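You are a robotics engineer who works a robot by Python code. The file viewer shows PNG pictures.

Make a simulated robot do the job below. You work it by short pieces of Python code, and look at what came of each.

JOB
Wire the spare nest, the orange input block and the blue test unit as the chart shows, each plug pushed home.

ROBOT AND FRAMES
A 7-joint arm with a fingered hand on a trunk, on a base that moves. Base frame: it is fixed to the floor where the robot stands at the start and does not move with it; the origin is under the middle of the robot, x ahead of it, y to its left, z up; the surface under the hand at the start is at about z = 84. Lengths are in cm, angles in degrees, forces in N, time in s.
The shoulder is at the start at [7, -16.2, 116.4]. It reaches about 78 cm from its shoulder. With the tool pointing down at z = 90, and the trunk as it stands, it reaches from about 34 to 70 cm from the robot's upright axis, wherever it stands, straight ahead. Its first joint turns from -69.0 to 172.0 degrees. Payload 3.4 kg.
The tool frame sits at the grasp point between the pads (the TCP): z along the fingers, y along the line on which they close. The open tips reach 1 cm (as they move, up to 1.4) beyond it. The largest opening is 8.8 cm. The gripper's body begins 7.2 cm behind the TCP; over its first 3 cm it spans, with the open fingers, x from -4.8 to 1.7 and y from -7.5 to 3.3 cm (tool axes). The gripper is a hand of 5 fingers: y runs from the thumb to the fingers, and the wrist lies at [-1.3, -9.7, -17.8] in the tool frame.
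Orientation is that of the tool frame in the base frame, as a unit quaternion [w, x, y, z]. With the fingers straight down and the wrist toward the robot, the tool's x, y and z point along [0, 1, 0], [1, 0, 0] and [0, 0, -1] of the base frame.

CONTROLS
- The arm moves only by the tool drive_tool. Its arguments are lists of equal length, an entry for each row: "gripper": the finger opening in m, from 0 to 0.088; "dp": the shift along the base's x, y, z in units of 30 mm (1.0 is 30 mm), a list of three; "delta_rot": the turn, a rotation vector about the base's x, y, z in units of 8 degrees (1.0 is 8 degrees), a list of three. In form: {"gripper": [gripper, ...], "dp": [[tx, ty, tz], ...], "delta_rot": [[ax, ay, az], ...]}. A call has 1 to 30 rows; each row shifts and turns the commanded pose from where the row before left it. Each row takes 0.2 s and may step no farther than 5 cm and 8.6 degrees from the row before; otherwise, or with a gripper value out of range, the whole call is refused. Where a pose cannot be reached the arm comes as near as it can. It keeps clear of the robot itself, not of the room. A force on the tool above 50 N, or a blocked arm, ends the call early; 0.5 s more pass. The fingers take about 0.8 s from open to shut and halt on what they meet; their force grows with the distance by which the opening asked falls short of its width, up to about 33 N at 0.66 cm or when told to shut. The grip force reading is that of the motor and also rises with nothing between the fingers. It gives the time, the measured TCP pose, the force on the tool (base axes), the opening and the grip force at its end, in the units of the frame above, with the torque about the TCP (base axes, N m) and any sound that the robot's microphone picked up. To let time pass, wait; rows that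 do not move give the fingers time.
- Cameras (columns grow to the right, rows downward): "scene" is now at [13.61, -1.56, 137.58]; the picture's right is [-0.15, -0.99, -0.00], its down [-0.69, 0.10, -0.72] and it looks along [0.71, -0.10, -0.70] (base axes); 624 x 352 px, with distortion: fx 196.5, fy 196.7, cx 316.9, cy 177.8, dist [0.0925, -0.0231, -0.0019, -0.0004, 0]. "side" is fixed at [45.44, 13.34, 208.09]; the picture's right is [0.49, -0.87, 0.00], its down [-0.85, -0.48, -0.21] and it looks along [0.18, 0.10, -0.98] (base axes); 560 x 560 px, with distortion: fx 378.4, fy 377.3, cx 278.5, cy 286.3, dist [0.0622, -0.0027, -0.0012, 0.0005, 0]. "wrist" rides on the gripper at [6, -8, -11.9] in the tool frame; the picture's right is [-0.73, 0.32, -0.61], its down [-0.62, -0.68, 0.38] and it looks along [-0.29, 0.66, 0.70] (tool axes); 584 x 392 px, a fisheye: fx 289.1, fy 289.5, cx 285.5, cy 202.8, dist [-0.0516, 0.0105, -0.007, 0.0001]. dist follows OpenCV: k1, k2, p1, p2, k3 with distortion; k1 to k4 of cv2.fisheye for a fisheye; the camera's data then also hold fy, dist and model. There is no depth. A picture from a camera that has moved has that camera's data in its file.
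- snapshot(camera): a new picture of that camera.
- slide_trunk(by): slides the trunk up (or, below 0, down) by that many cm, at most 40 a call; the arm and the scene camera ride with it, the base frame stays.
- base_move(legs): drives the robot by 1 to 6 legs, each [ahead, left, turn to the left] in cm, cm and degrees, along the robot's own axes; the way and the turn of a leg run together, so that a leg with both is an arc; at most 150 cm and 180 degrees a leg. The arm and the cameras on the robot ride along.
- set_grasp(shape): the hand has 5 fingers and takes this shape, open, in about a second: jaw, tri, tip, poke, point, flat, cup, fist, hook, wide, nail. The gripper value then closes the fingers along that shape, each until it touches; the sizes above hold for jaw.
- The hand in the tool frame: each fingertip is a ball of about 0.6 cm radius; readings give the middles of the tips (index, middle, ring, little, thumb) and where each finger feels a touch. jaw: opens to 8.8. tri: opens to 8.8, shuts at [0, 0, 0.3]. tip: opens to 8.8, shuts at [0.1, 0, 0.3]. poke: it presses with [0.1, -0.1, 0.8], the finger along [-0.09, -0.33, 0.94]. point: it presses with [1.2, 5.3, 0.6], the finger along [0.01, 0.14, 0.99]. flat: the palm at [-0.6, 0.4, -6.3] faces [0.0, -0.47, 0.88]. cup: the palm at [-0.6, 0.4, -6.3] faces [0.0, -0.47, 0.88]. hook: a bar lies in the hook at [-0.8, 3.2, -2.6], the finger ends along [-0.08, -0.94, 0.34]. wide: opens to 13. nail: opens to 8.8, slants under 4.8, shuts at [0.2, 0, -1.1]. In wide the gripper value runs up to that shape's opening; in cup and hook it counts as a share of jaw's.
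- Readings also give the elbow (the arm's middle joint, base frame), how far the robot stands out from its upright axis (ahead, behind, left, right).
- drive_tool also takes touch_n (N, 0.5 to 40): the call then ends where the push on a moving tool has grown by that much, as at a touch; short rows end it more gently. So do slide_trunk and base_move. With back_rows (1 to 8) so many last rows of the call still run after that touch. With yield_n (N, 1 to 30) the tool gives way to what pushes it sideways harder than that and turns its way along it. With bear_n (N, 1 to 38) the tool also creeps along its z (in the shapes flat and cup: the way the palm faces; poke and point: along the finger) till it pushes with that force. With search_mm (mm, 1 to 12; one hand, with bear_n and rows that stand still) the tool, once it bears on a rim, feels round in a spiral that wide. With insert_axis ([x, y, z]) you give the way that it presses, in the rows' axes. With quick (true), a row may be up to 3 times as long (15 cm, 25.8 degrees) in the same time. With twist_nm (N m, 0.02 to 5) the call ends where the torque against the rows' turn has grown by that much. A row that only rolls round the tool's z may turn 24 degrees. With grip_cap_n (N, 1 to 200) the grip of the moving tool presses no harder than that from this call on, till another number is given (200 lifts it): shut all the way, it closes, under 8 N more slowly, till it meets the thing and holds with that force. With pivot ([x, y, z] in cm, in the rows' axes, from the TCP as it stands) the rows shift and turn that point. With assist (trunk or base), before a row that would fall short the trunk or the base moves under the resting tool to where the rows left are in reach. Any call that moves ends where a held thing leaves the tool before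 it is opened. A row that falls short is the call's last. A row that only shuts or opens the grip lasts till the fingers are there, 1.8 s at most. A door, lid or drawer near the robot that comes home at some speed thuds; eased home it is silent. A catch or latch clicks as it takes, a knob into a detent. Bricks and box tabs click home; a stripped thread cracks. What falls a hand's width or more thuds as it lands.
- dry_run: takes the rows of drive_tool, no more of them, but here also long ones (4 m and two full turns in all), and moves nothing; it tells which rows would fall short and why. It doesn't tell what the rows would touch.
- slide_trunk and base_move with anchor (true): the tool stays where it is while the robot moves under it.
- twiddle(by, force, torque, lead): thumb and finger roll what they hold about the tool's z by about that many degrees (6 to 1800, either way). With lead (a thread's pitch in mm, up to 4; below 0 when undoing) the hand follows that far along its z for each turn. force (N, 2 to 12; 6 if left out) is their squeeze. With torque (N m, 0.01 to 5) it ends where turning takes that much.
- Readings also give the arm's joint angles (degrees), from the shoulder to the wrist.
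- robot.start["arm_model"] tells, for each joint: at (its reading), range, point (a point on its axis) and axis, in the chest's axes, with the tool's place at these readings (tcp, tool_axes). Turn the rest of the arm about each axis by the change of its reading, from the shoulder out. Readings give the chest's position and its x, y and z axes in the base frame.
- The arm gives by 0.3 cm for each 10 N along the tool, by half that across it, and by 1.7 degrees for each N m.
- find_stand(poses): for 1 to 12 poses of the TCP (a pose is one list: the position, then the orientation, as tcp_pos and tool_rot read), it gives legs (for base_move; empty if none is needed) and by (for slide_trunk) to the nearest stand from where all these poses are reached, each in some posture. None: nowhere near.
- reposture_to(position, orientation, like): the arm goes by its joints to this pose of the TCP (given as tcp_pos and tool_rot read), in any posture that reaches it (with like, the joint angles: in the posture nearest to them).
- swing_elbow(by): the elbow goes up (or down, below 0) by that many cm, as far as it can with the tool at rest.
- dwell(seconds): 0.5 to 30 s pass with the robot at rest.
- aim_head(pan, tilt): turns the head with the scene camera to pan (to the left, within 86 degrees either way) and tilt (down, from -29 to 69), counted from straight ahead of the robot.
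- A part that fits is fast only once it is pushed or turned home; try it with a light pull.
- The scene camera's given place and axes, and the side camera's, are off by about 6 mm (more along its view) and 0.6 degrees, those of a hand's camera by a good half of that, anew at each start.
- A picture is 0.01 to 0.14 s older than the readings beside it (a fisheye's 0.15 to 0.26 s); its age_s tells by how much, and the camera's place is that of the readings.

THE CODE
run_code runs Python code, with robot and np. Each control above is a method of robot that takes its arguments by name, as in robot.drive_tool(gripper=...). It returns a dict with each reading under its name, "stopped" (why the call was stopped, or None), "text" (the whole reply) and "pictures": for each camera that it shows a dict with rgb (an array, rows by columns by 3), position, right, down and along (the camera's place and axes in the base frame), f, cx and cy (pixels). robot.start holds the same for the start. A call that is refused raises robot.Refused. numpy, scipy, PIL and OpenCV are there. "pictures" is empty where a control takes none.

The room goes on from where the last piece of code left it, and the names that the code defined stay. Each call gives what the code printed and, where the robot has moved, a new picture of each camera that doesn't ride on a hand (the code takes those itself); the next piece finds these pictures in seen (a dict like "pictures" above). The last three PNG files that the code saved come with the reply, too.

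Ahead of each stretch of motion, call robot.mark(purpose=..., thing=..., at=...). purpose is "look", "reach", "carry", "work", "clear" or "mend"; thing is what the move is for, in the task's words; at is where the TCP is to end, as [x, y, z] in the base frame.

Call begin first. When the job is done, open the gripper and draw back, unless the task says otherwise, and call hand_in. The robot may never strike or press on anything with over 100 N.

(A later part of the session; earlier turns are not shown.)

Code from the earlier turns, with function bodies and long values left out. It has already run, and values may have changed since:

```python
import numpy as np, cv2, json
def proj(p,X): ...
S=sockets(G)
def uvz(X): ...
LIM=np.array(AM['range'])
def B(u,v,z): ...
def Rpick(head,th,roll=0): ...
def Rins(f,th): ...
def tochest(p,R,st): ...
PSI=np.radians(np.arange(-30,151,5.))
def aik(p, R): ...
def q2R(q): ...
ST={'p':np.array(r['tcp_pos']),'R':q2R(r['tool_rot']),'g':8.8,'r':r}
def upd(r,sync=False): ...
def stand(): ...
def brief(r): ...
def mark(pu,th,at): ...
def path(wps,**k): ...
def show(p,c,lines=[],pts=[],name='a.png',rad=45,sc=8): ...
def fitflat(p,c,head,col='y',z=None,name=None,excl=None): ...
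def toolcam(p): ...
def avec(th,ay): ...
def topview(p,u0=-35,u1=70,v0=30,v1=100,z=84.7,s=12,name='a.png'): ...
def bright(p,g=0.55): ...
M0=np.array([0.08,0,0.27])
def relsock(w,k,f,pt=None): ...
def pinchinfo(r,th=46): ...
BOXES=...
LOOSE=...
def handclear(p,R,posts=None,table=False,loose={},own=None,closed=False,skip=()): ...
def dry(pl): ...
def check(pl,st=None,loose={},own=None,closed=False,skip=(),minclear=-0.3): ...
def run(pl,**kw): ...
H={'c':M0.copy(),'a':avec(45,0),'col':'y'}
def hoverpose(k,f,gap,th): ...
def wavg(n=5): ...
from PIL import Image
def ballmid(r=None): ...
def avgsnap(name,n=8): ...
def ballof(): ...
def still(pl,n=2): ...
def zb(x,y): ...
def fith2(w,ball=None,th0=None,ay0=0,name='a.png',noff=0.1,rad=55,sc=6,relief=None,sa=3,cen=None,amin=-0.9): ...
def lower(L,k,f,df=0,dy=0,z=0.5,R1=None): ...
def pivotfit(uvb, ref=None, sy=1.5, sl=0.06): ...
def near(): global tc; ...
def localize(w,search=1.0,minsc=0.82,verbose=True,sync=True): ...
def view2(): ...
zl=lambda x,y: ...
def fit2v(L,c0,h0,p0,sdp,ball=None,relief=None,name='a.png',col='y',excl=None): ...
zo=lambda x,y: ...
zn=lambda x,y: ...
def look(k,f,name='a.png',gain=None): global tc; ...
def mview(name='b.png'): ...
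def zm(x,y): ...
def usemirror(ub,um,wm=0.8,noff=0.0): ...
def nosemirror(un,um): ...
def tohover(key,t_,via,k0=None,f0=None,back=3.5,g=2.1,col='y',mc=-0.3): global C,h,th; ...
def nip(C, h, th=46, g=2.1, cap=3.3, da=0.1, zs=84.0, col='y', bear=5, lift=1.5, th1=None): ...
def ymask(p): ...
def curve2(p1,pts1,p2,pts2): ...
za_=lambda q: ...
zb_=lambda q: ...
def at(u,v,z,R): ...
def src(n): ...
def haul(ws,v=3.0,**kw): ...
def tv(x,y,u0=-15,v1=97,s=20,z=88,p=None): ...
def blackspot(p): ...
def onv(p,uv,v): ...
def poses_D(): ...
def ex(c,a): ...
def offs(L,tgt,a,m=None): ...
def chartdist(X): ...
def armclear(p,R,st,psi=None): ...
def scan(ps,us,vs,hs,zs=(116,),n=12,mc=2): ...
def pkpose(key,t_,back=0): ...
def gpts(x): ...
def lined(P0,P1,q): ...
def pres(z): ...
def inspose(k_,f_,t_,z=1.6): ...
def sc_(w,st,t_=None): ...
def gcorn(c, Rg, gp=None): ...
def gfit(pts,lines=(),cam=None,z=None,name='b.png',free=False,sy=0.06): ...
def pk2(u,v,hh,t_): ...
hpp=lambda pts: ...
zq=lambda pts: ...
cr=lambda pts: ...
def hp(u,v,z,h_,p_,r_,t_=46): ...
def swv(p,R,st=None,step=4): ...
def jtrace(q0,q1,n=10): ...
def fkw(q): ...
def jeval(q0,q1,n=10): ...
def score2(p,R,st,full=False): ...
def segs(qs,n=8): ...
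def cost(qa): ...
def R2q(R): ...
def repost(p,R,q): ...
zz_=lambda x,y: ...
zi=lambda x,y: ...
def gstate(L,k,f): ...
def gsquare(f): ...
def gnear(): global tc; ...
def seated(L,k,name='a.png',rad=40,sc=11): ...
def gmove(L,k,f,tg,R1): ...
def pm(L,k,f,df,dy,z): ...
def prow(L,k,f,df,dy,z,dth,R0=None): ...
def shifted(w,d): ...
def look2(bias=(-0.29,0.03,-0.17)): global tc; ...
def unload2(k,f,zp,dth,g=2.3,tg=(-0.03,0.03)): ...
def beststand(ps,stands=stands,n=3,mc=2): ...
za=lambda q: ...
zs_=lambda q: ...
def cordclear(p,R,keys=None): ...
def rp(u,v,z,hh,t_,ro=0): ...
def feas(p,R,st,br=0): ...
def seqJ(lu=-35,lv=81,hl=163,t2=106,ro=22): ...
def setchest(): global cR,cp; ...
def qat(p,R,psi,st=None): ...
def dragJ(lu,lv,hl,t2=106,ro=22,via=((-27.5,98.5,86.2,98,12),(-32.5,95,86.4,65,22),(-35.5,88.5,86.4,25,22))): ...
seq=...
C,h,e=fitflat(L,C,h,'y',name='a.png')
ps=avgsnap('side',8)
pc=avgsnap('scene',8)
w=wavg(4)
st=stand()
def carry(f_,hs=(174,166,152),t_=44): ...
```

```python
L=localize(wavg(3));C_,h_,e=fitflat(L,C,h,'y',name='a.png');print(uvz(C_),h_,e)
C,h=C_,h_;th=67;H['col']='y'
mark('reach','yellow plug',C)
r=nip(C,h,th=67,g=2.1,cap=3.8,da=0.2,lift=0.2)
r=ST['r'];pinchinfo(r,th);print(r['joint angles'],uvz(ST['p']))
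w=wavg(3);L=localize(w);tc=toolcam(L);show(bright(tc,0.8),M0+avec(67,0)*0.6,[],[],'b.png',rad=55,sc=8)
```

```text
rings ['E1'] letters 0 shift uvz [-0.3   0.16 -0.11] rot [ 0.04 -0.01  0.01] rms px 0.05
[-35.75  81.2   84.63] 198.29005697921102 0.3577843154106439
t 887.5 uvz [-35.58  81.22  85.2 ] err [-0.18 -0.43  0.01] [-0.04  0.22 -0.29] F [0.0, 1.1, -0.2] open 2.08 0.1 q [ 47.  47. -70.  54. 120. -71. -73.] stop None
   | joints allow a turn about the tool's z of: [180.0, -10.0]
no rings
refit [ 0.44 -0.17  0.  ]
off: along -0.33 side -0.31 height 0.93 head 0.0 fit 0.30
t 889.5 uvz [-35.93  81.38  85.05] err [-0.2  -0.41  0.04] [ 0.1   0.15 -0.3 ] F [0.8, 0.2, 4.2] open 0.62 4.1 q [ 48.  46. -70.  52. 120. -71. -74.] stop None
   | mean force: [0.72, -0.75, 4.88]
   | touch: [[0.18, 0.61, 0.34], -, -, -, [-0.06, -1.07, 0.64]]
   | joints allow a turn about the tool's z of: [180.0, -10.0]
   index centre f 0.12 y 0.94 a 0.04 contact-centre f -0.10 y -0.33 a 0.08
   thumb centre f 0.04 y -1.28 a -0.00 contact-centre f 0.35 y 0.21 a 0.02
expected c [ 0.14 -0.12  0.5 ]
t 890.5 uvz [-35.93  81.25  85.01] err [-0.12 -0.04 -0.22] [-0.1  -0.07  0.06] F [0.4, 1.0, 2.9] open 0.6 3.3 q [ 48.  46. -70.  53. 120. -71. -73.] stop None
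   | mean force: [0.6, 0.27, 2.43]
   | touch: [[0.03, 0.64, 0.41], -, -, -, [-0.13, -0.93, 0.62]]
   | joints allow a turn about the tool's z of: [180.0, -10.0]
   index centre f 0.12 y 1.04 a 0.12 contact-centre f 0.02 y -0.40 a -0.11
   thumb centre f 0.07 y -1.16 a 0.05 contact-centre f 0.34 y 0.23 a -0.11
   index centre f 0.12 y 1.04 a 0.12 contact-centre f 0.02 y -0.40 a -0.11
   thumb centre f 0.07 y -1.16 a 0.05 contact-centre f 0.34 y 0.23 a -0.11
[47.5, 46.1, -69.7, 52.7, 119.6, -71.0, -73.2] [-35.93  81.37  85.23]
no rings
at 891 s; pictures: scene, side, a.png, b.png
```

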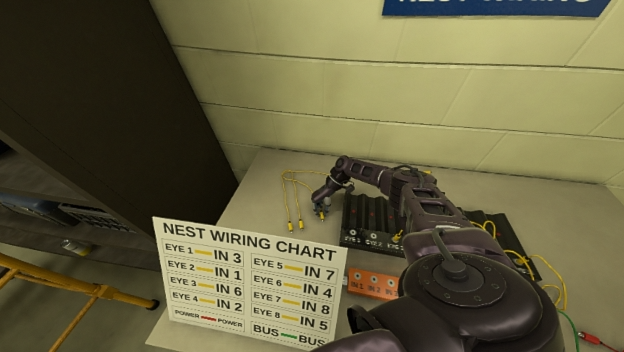

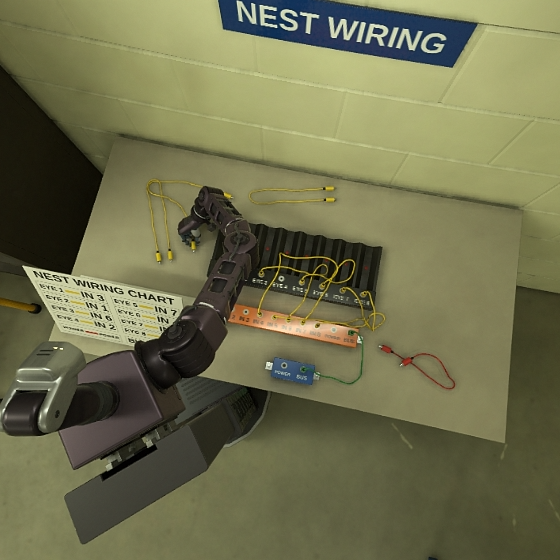

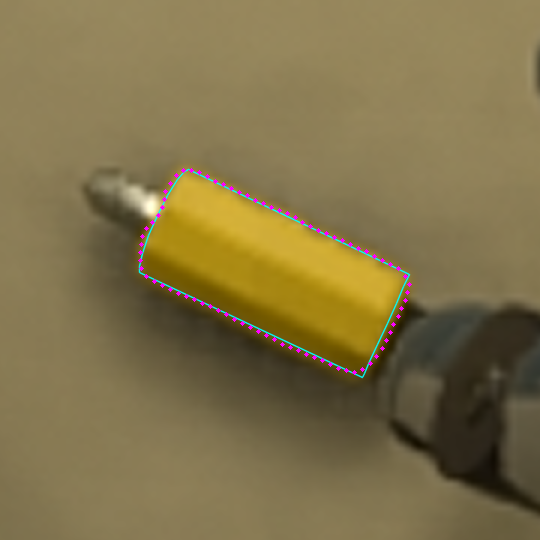

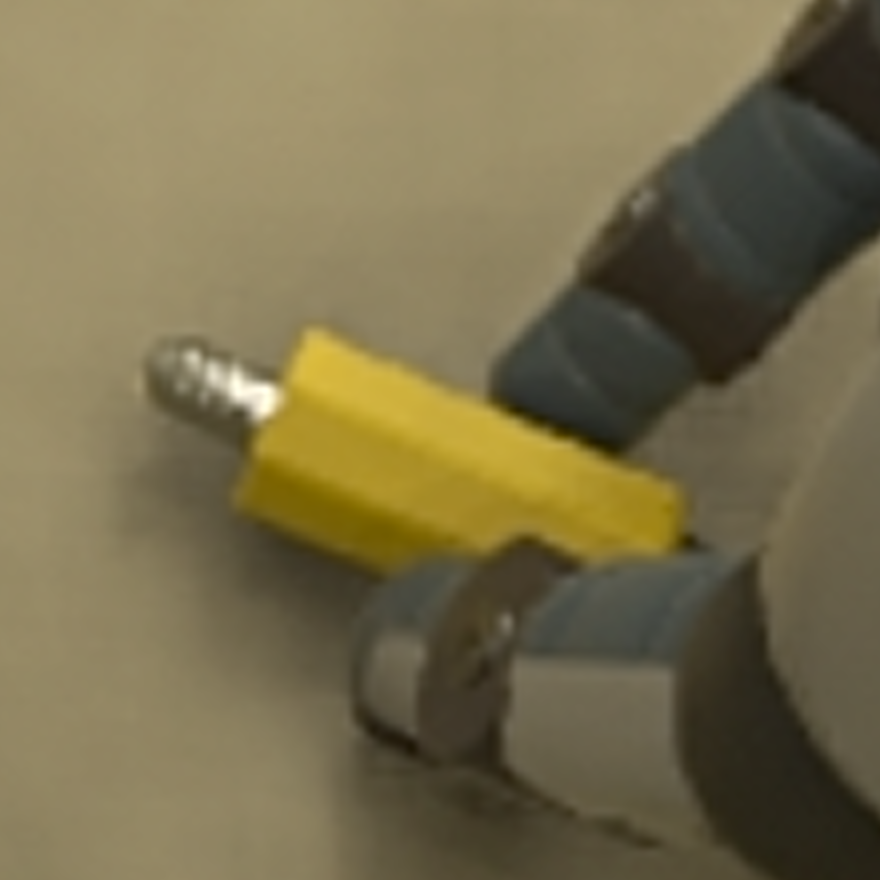

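```python
r=ST['r'];print(r['t'],r['opening'],r['finger_force'],uvz(ST['p']))
bm=ballmid();c0=uvz(ST['p']+ST['R']@bm);print('ballmid',bm,c0,uvz(np.array(r['tcp_pos'])+ST['R']@bm))
zc=c0[2]+0.02
def pb(u,v,z,hh,t_): R=Rpick(hh,t_);return (B(u,v,z)-R@bm,R,0)
pl=still(path([pb(-35.5,78.3,zc,188,58),pb(-35,75.8,zc,179,48),pb(-34.6,74.7,zc,174,43)],blend=1.0,v=1.2))
print(len(pl),dry(pl),min(handclear(p,R,table=True,closed=True,loose={k_:v_ for k_,v_ in LOOSE.items() if k_[0]=='K'}) for p,R,_ in pl))
print([handclear(p,R,table=False,closed=True,loose={k_:v_ for k_,v_ in LOOSE.items() if k_[0]=='K'}) for p,R,_ in pl][::2])
```

```text
890.5 0.6 3.3 [-35.93  81.37  85.23]
ballmid [ 0.12 -0.06  0.39] [-35.79  81.14  84.92] [-35.79  81.02  84.7 ]
8 True (0.2, 'ttip/5')
[(4.6, 'tmcp/3'), (4.0, 'tmcp/3'), (3.0, 'tmcp/2'), (2.2, 'tmcp/2')]
at 891 s; pictures: scene, side
```

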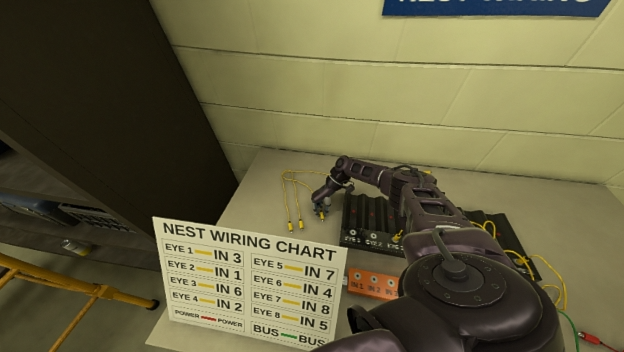

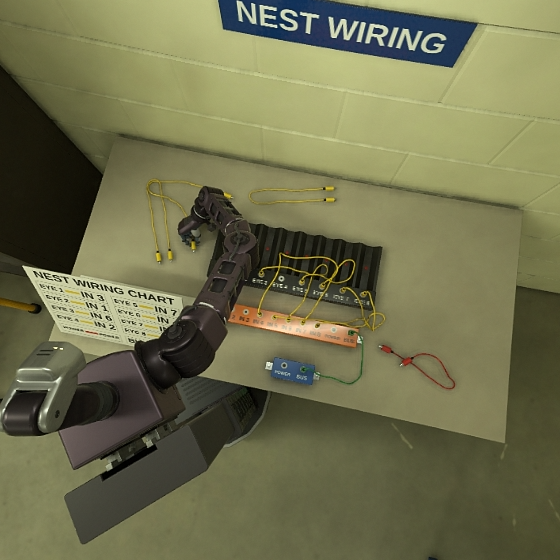

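```python
pl=still(path([pb(-35.5,78.3,84.9,188,58),pb(-35,75.8,84.84,179,48),pb(-34.6,74.7,84.78,174,42)],blend=1.0,v=1.2))
mark('carry','yellow plug',pl[-1][0])
r=run(pl,grip_cap_n=3.6);th=44;pinchinfo(r,th);print(uvz(np.array(r['tcp_pos'])+ST['R']@ballmid()))
w=wavg(4);L=localize(w);tc=toolcam(L);show(bright(tc,0.8),M0+avec(46,0)*1.2,[],[],'b.png',rad=55,sc=8)
Image.fromarray(cv2.resize(w['rgb'],None,fx=2,fy=2,interpolation=cv2.INTER_CUBIC)).save('c.png')
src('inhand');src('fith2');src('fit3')
```

```text
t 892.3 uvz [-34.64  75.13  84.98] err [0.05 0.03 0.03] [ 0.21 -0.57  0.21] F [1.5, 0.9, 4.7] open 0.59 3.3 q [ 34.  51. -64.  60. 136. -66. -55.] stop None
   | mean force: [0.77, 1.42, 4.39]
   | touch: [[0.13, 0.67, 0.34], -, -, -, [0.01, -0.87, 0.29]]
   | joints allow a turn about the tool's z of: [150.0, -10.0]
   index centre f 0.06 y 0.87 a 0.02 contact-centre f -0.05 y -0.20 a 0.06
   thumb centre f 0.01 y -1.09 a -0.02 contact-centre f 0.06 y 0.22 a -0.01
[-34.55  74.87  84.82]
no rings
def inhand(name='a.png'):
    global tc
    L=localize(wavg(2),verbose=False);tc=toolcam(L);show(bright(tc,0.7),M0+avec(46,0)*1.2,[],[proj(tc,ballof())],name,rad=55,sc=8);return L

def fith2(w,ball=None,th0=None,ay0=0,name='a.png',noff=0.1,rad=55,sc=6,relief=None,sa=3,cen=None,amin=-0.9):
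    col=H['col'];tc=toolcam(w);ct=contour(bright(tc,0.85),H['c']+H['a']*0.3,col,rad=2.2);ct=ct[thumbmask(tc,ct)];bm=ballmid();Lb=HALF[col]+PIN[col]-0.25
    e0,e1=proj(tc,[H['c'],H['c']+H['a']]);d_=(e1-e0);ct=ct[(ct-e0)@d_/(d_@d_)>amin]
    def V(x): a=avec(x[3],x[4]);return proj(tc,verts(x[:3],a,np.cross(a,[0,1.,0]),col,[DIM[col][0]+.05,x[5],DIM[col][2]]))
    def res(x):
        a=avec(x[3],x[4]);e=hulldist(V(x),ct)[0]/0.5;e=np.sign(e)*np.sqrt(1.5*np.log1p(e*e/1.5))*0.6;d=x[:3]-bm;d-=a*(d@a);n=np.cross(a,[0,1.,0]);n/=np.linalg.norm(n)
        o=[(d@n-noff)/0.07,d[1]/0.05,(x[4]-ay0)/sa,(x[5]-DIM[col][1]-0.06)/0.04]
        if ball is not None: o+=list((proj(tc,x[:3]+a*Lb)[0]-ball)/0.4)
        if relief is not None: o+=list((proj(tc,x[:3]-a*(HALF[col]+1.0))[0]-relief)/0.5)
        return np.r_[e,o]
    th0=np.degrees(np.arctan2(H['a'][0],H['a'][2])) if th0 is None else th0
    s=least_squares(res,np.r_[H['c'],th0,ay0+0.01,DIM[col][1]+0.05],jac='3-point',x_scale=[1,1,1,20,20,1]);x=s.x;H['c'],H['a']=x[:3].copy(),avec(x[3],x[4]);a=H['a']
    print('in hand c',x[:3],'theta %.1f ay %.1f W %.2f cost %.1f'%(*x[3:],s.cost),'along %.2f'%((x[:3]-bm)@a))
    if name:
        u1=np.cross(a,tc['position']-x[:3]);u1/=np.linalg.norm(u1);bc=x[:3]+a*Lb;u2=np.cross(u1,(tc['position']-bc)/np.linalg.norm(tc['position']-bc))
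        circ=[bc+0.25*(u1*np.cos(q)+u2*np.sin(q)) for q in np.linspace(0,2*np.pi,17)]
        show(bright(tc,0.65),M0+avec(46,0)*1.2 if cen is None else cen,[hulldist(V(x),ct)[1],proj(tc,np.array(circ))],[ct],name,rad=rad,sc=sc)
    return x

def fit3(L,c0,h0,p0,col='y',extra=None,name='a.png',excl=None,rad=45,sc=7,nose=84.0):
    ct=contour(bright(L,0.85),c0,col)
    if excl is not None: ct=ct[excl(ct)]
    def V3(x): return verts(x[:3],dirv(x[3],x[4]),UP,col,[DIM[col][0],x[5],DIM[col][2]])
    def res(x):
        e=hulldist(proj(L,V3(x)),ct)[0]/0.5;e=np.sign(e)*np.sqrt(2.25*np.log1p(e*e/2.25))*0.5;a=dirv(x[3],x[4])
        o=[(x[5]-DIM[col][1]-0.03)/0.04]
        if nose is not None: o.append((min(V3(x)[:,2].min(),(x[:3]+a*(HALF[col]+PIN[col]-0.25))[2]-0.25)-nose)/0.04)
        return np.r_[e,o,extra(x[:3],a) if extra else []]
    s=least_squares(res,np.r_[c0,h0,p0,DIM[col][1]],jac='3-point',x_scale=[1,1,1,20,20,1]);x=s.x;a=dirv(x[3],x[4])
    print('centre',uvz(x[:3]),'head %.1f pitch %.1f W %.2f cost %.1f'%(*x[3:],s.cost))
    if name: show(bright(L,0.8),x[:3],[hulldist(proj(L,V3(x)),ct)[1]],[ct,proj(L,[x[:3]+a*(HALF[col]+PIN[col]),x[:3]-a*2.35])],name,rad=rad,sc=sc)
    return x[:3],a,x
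at 893 s; pictures: scene, side, b.png, c.png
```

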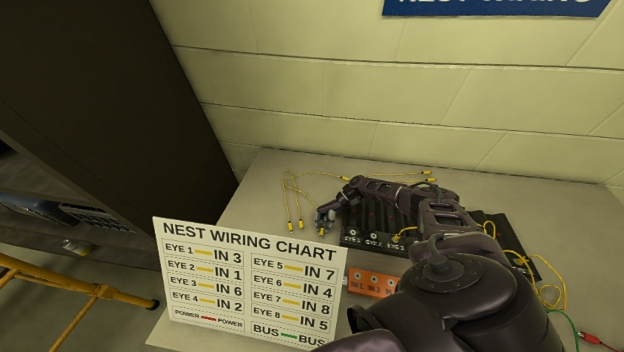

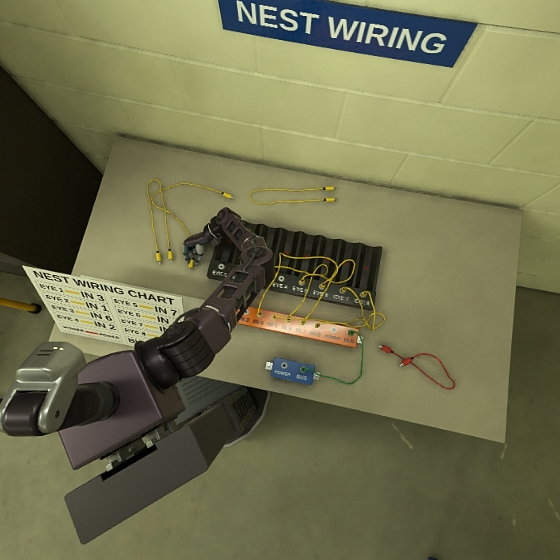

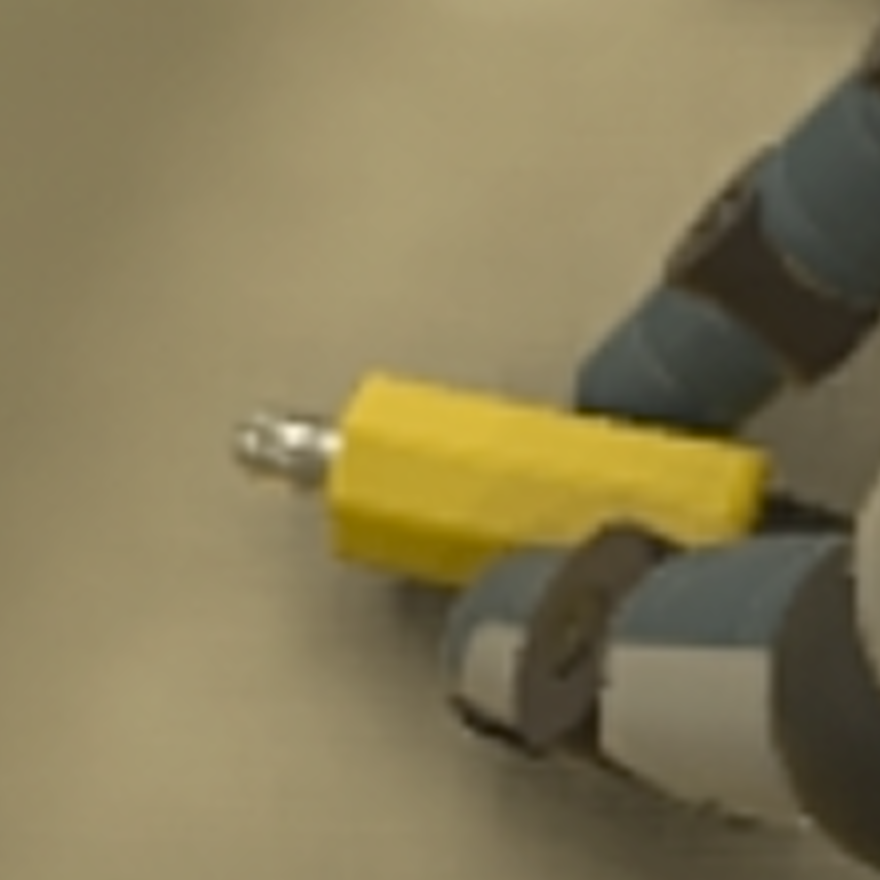

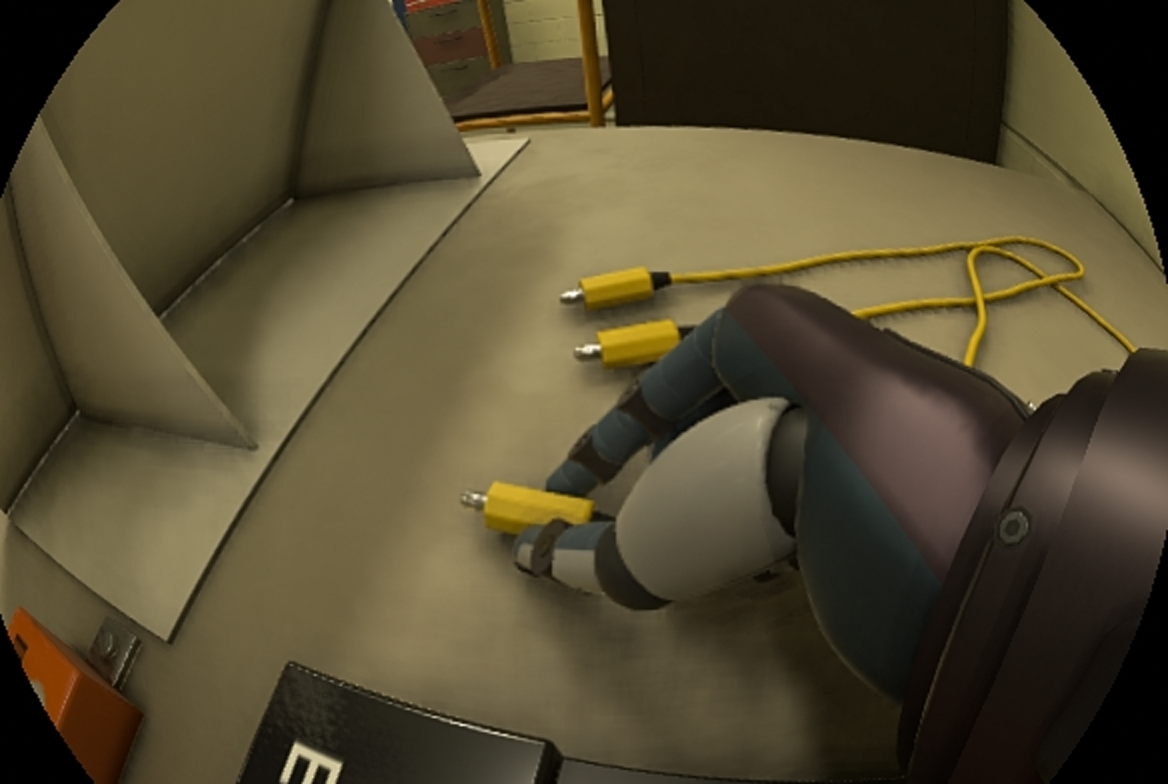

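```python
H['c']=ballmid()+avec(48,0)*0.2;H['a']=avec(48,0)
x=fith2(L,ball=zb(268,443),th0=48,name='a.png');Href=(H['c'].copy(),H['a'].copy())
print(ST['r']['fingertips'],ST['r']['torque'])
Rm=q2R(ST['r']['tool_rot']) if 'q2R' in globals() else ST['R']
for t in ST['r']['fingertips']: print(uvz(np.array(ST['r']['tcp_pos'])+Rm@np.array(t)))
```

```text
in hand c [ 0.29 -0.17  0.65] theta 49.6 ay -5.7 W 1.32 cost 5.3 along 0.42
[[0.05, 0.87, 0.33], [-0.69, -0.42, -4.47], [-2.06, -0.44, -5.1], [-3.02, -0.57, -5.64], [0.06, -1.09, 0.26]] [0.09, -0.19, -0.02]
[-35.53  74.95  84.79]
[-33.83  78.83  87.5 ]
[-33.67  80.21  86.91]
[-33.44  81.24  86.57]
[-33.57  74.79  84.85]
at 893 s; pictures: a.png
```

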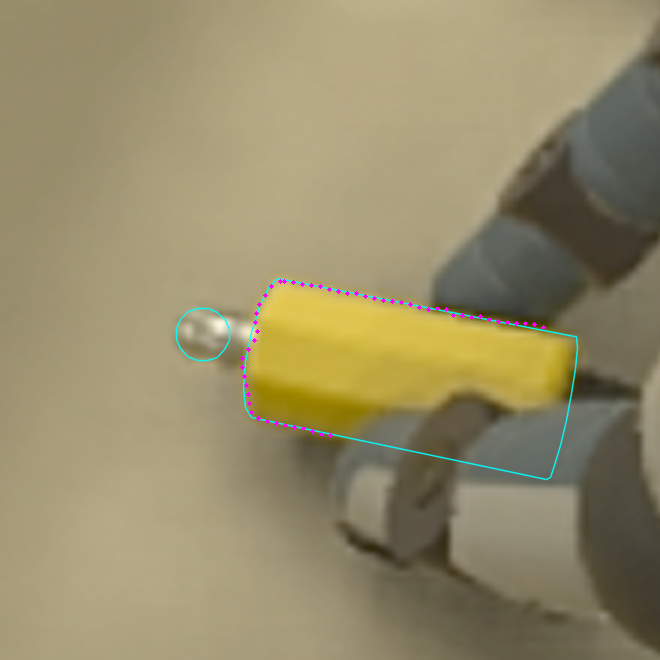

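```python
k,f,th='E2',-30,47
ph,Rh=hoverpose(k,f,2.2,th)
wps=[hp(-33.5,74.8,86.8,174,3,0,45)+(0,),hp(-30,75,90,174,10,0,46)+(0,),hp(-24,75,94,166,35,0,th)+(0,),hp(-19.5,75.2,95,156,65,0,th)+(0,),(ph+[0,0,1.2],Rh,0),(ph,Rh,0)]
pl=still(path(wps,blend=2,v=2.6))
check(pl[2:],closed=True,skip=(k,));print([cordclear(p,R) for p,R,_ in pl[-4:]])
mark('carry','yellow plug to EYE2',ph)
r=run(pl,grip_cap_n=3.8)
L=look(k,f)
Image.fromarray(cv2.resize(L['rgb'],None,fx=2,fy=2,interpolation=cv2.INTER_CUBIC)).save('c.png')
```

```text
n 17 min score 7.7 clear (2.0, 'ttip/2') at row 0
[[], [], [], []]
t 898.0 uvz [-18.13  75.16  91.94] err [-0.09 -0.07 -0.34] [-0.63 -0.17 -0.44] F [-0.7, 0.4, -0.5] open 0.61 3.3 q [  9.  81. -79. 137. -33. -81.  60.] stop None
   | mean force: [-0.16, 0.16, -0.18]
   | touch: [[-0.04, 0.57, 0.3], -, -, -, [-0.01, -0.79, 0.25]]
   | joints allow a turn about the tool's z of: [0.0, -100.0]
   index centre f 0.11 y 0.91 a 0.05 contact-centre f -0.00 y -0.34 a -0.11
   thumb centre f 0.05 y -1.21 a -0.07 contact-centre f -0.00 y 0.42 a -0.01
rings ['E1', 'E2'] letters 0 shift uvz [-0.26  0.04 -0.2 ] rot [-0.01 -0.    0.01] rms px 0.06
at 901 s; pictures: scene, side, a.png, c.png
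```

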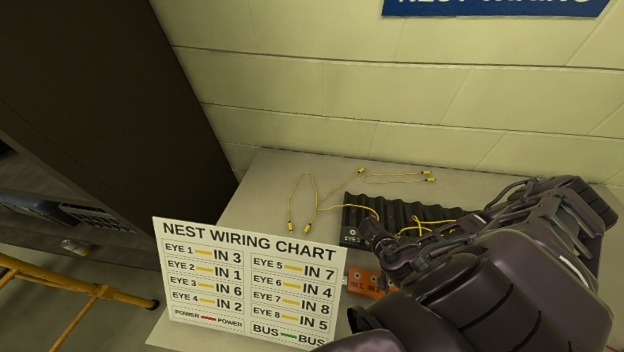

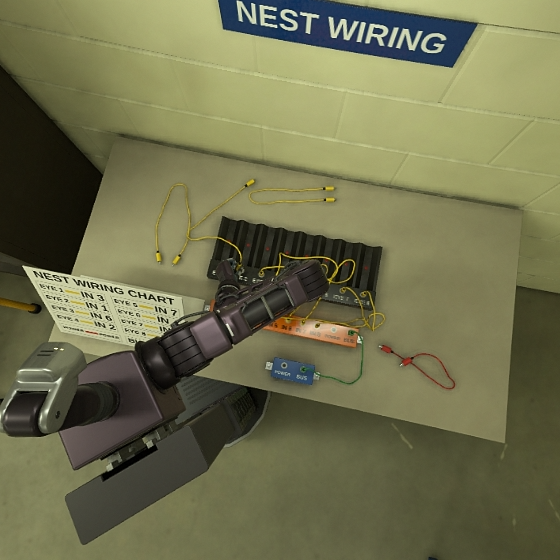

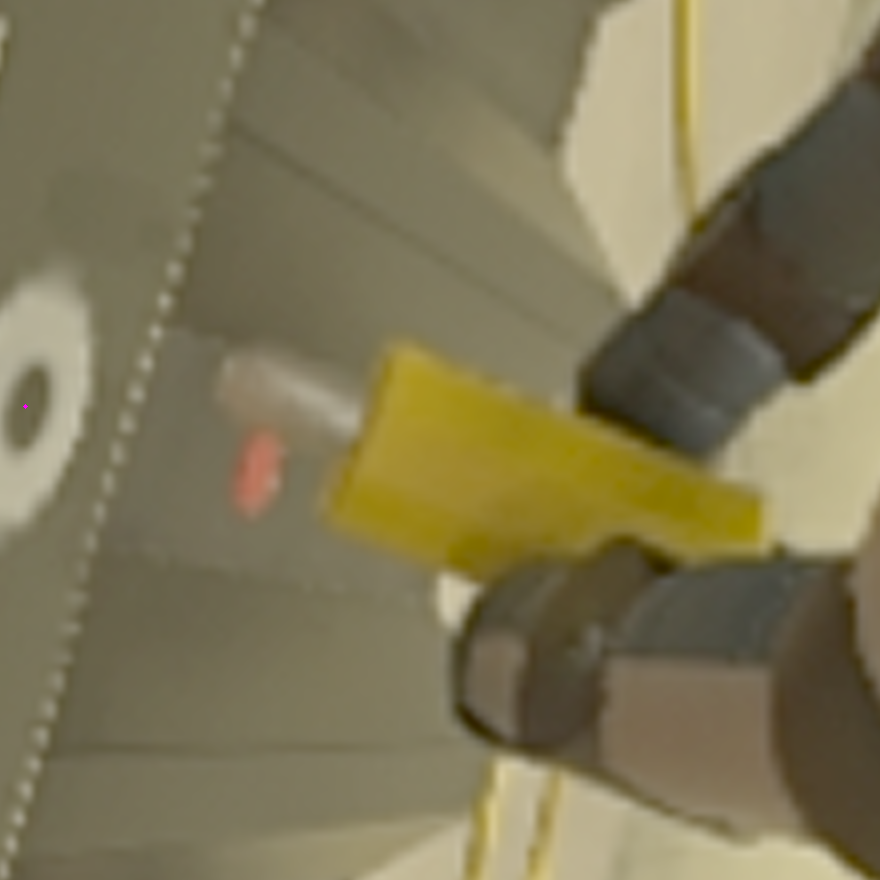

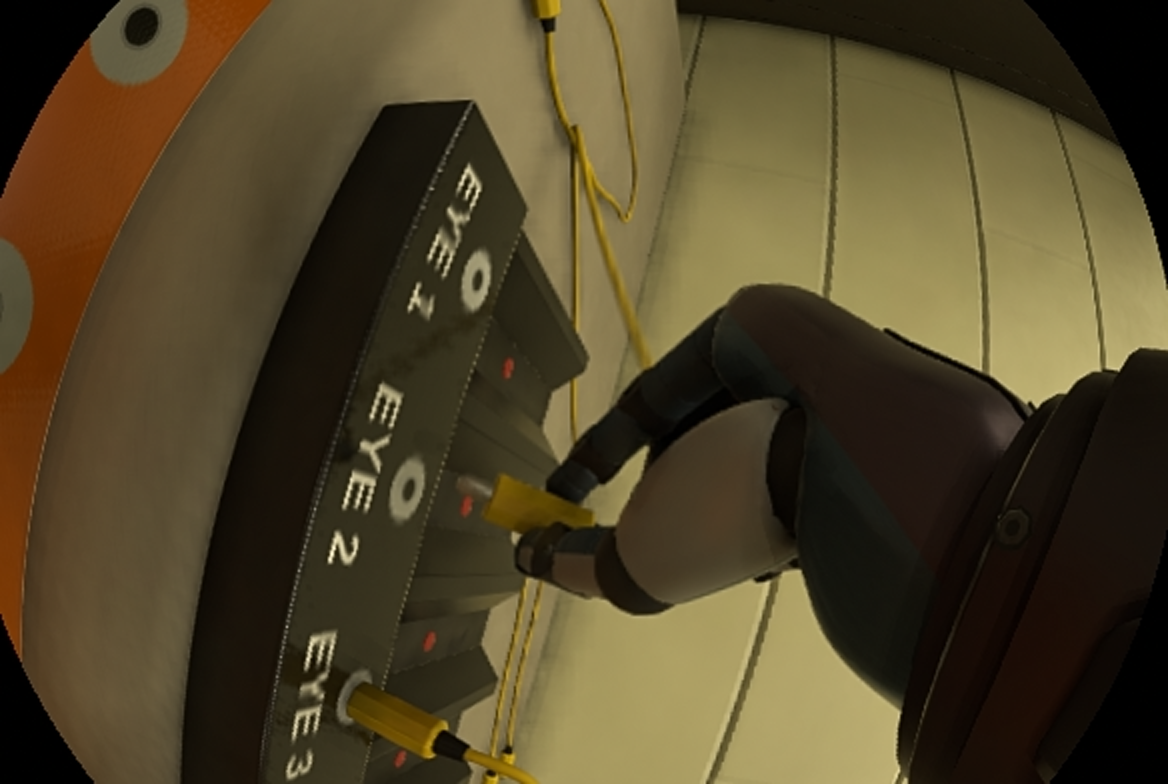

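```python
pivotfit(zb(250,386));x=fith2(L,ball=zb(250,386),name='a.png')
print(LIM.T);print('ball',relsock(L,k,f,ballof()),'pinch',relsock(L,k,f,ballmid()))
print(feas(ST['p']-[0,0,2],ST['R'],stand())[::3])
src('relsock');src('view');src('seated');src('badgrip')
```

```text
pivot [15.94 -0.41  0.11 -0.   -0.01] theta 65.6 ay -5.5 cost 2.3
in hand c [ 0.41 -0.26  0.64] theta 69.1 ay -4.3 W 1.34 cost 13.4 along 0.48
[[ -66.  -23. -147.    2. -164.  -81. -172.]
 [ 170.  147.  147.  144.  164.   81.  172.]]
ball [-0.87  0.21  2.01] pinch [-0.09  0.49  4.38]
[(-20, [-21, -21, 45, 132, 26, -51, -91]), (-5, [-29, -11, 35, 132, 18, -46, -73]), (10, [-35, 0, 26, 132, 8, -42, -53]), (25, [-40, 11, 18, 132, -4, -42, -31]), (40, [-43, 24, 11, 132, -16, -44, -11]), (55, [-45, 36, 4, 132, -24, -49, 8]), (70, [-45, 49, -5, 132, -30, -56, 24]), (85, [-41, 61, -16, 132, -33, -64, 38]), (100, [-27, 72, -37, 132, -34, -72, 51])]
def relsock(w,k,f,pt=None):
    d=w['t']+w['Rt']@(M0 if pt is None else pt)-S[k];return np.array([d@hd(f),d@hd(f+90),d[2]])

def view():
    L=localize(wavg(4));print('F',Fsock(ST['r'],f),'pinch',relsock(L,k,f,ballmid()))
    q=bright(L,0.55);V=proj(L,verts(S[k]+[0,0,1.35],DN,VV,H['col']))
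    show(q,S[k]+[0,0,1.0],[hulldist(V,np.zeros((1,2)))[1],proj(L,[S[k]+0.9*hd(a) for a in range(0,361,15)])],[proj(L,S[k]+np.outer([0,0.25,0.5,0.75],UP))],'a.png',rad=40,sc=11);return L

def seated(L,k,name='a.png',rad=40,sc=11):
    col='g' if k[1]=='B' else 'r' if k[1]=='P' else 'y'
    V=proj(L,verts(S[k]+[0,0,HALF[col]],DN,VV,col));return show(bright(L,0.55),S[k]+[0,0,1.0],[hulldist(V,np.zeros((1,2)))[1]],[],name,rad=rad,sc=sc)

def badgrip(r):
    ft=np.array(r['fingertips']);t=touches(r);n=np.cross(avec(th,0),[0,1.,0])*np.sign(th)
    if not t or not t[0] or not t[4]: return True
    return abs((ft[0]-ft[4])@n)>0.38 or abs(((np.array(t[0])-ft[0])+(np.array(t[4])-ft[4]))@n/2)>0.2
at 901 s; pictures: a.png
```

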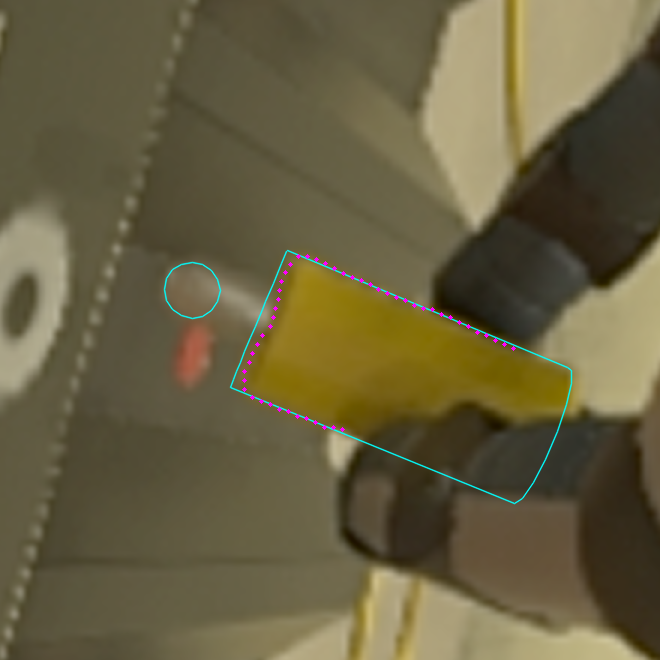

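```python
o=aik(*tochest(ST['p'],ST['R'],stand()));print(ST['r']['elbow'],[(int(np.degrees(PSI[i])),round(o[2][i,2]+stand()[3],1)) for i in range(len(PSI)) if 40<np.degrees(PSI[i])<130][::2])
i=np.abs(np.degrees(PSI)-70).argmin();by=float(o[2][i,2]+stand()[3]-ST['r']['elbow'][2]);print(by)
pivotfit(zb(250,386))
pl=lower(L,k,f,0.0,0.0,0.62)
print(dry(pl))
```

```text
[65.6, 17.04, 121.06] [(45, np.float64(107.2)), (55, np.float64(109.3)), (65, np.float64(111.5)), (75, np.float64(113.6)), (85, np.float64(115.8)), (95, np.float64(117.8)), (105, np.float64(119.7)), (115, np.float64(121.3)), (125, np.float64(122.7))]
-8.512367909452593
pivot [15.94 -0.41  0.11 -0.   -0.01] theta 65.6 ay -5.5 cost 2.3
True
at 906 s; pictures: scene, side
```

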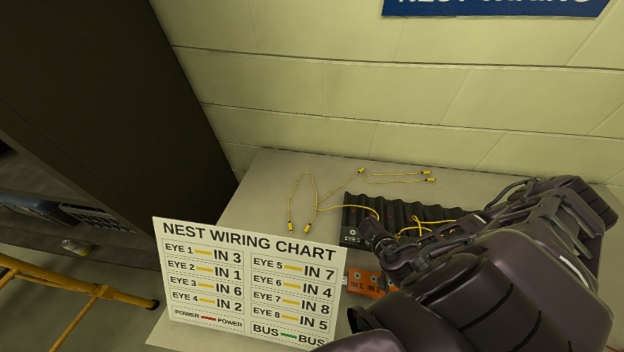

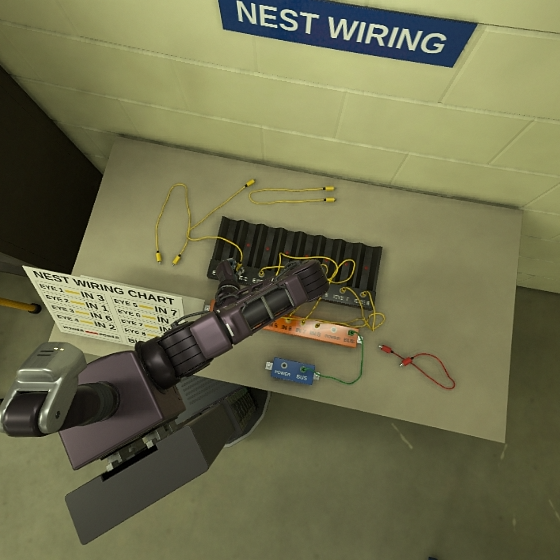

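```python
mark('carry','yellow plug to EYE2',pl[-1][0])
p_,R_=ST['p'].copy(),ST['R'].copy()
r=robot.swing_elbow(by=-7);upd(r,True);brief(r)
L=localize(wavg(2));tc=toolcam(L);print(relsock(L,k,f,ballof()))
r=run(lower(L,k,f,0.05,0.0,0.7,R1=R_),grip_cap_n=3.8)
L=near();show(bright(tc,0.5),M0+avec(46,0)*1.2,[],[proj(L,S[k]),proj(tc,ballof())],'b.png',rad=55,sc=8)
```

```text
t 908.3 uvz [-18.21  75.18  92.01] err [0. 0. 0.] [0. 0. 0.] F [0.2, -0.1, -0.5] open 0.48 3.0 q [-48.  54.  -5. 137. -30. -61.  28.] stop None
   | touch: [[0.02, 0.58, 0.54], -, -, -, [0.12, -0.63, 0.4]]
rings ['E1', 'E2'] letters 9 shift uvz [-0.31  0.09 -0.28] rot [-0.03 -0.02  0.  ] rms px 0.07
[-0.83  0.22  1.91]
t 911.4 uvz [-17.38  75.78  90.8 ] err [ 0.02 -0.46  0.29] [ 0.03  0.11 -0.11] F [-0.7, -0.3, 0.2] open 0.01 3.0 q [-48.  54.  -4. 133. -31. -58.  29.] stop stopped in row 4: the held thing left the tool; the commanded pose is now the measured one
   | mean force: [0.12, 0.01, 0.22]
   | joints allow a turn about the tool's z of: [90.0, -90.0]
   | stopped in row 4: the held thing left the tool; the commanded pose is now the measured one
rings ['E1', 'E2'] letters 8 shift uvz [-0.32  0.1  -0.21] rot [-0.06 -0.03  0.04] rms px 0.06
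F [0.11 0.04 0.22] model ball [ 0.16 -0.09  0.78] pinch [0.89 0.22 3.15]
at 912 s; pictures: scene, side, a.png, b.png
```

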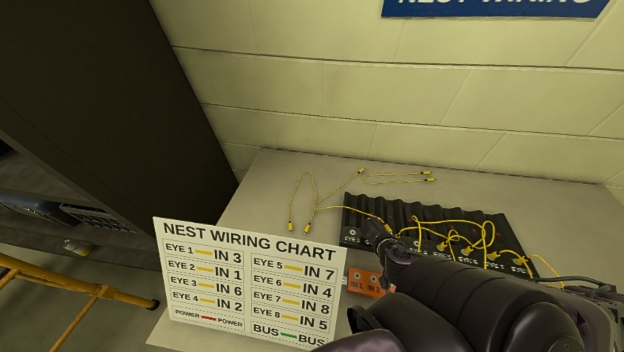

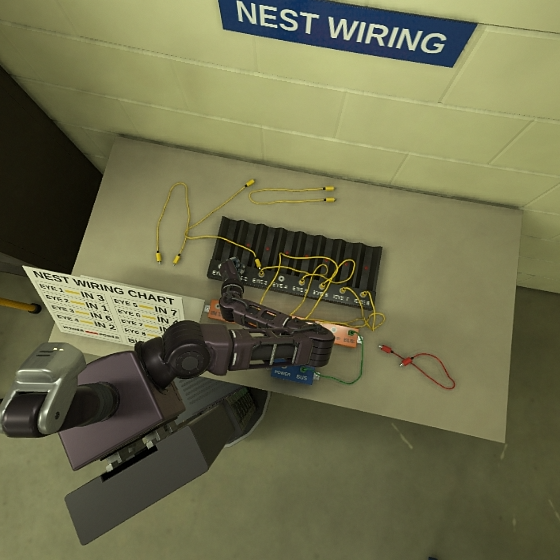

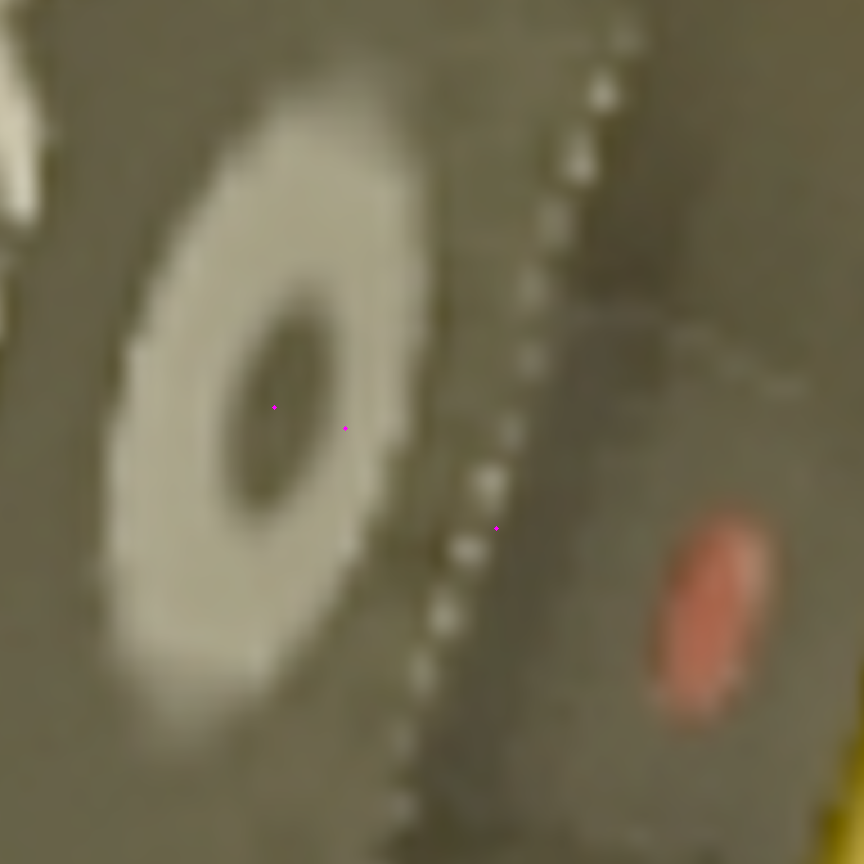

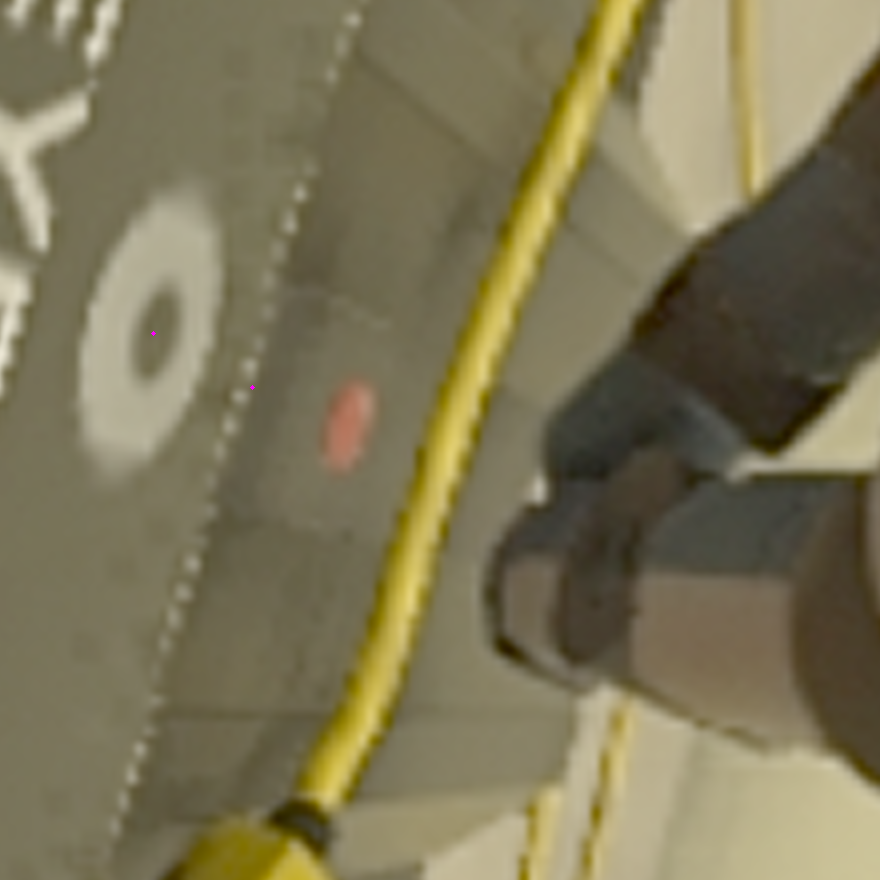

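```python
ps=avgsnap('side',8);pc=avgsnap('scene',8)
topview(ps,u0=-60,u1=20,v0=55,v1=115,z=86.5,s=13,name='a.png')
L=localize(wavg(5));Image.fromarray(cv2.resize(bright(L,0.65)['rgb'],None,fx=2,fy=2,interpolation=cv2.INTER_CUBIC)).save('c.png')
show(bright(pc,0.8),B(-12,78,87),name='b.png',rad=45,sc=10)
print(BOXES)
```

```text
rings ['E1', 'E2'] letters 8 shift uvz [-0.32  0.1  -0.21] rot [-0.06 -0.03  0.04] rms px 0.06
[((-25.2, 58.2, 80), (23.2, 64.3, 86.97)), ((-1, 44.2, 80), (11.2, 50.1, 87.38)), ((-28, 71.0, 80), (26.2, 77.2, 87.16)), ((-28, 77, 80), (26.2, 93, 86.3)), ((-80, 116, 0), (200, 140, 200)), ((-72.5, 39.7, 70), (70.8, 116, 84.0)), ((-72, 45, 80), (-28, 63, 86)), ((-72, 56, 80), (-28, 61, 110))]
at 912 s; pictures: a.png, c.png, b.png
```

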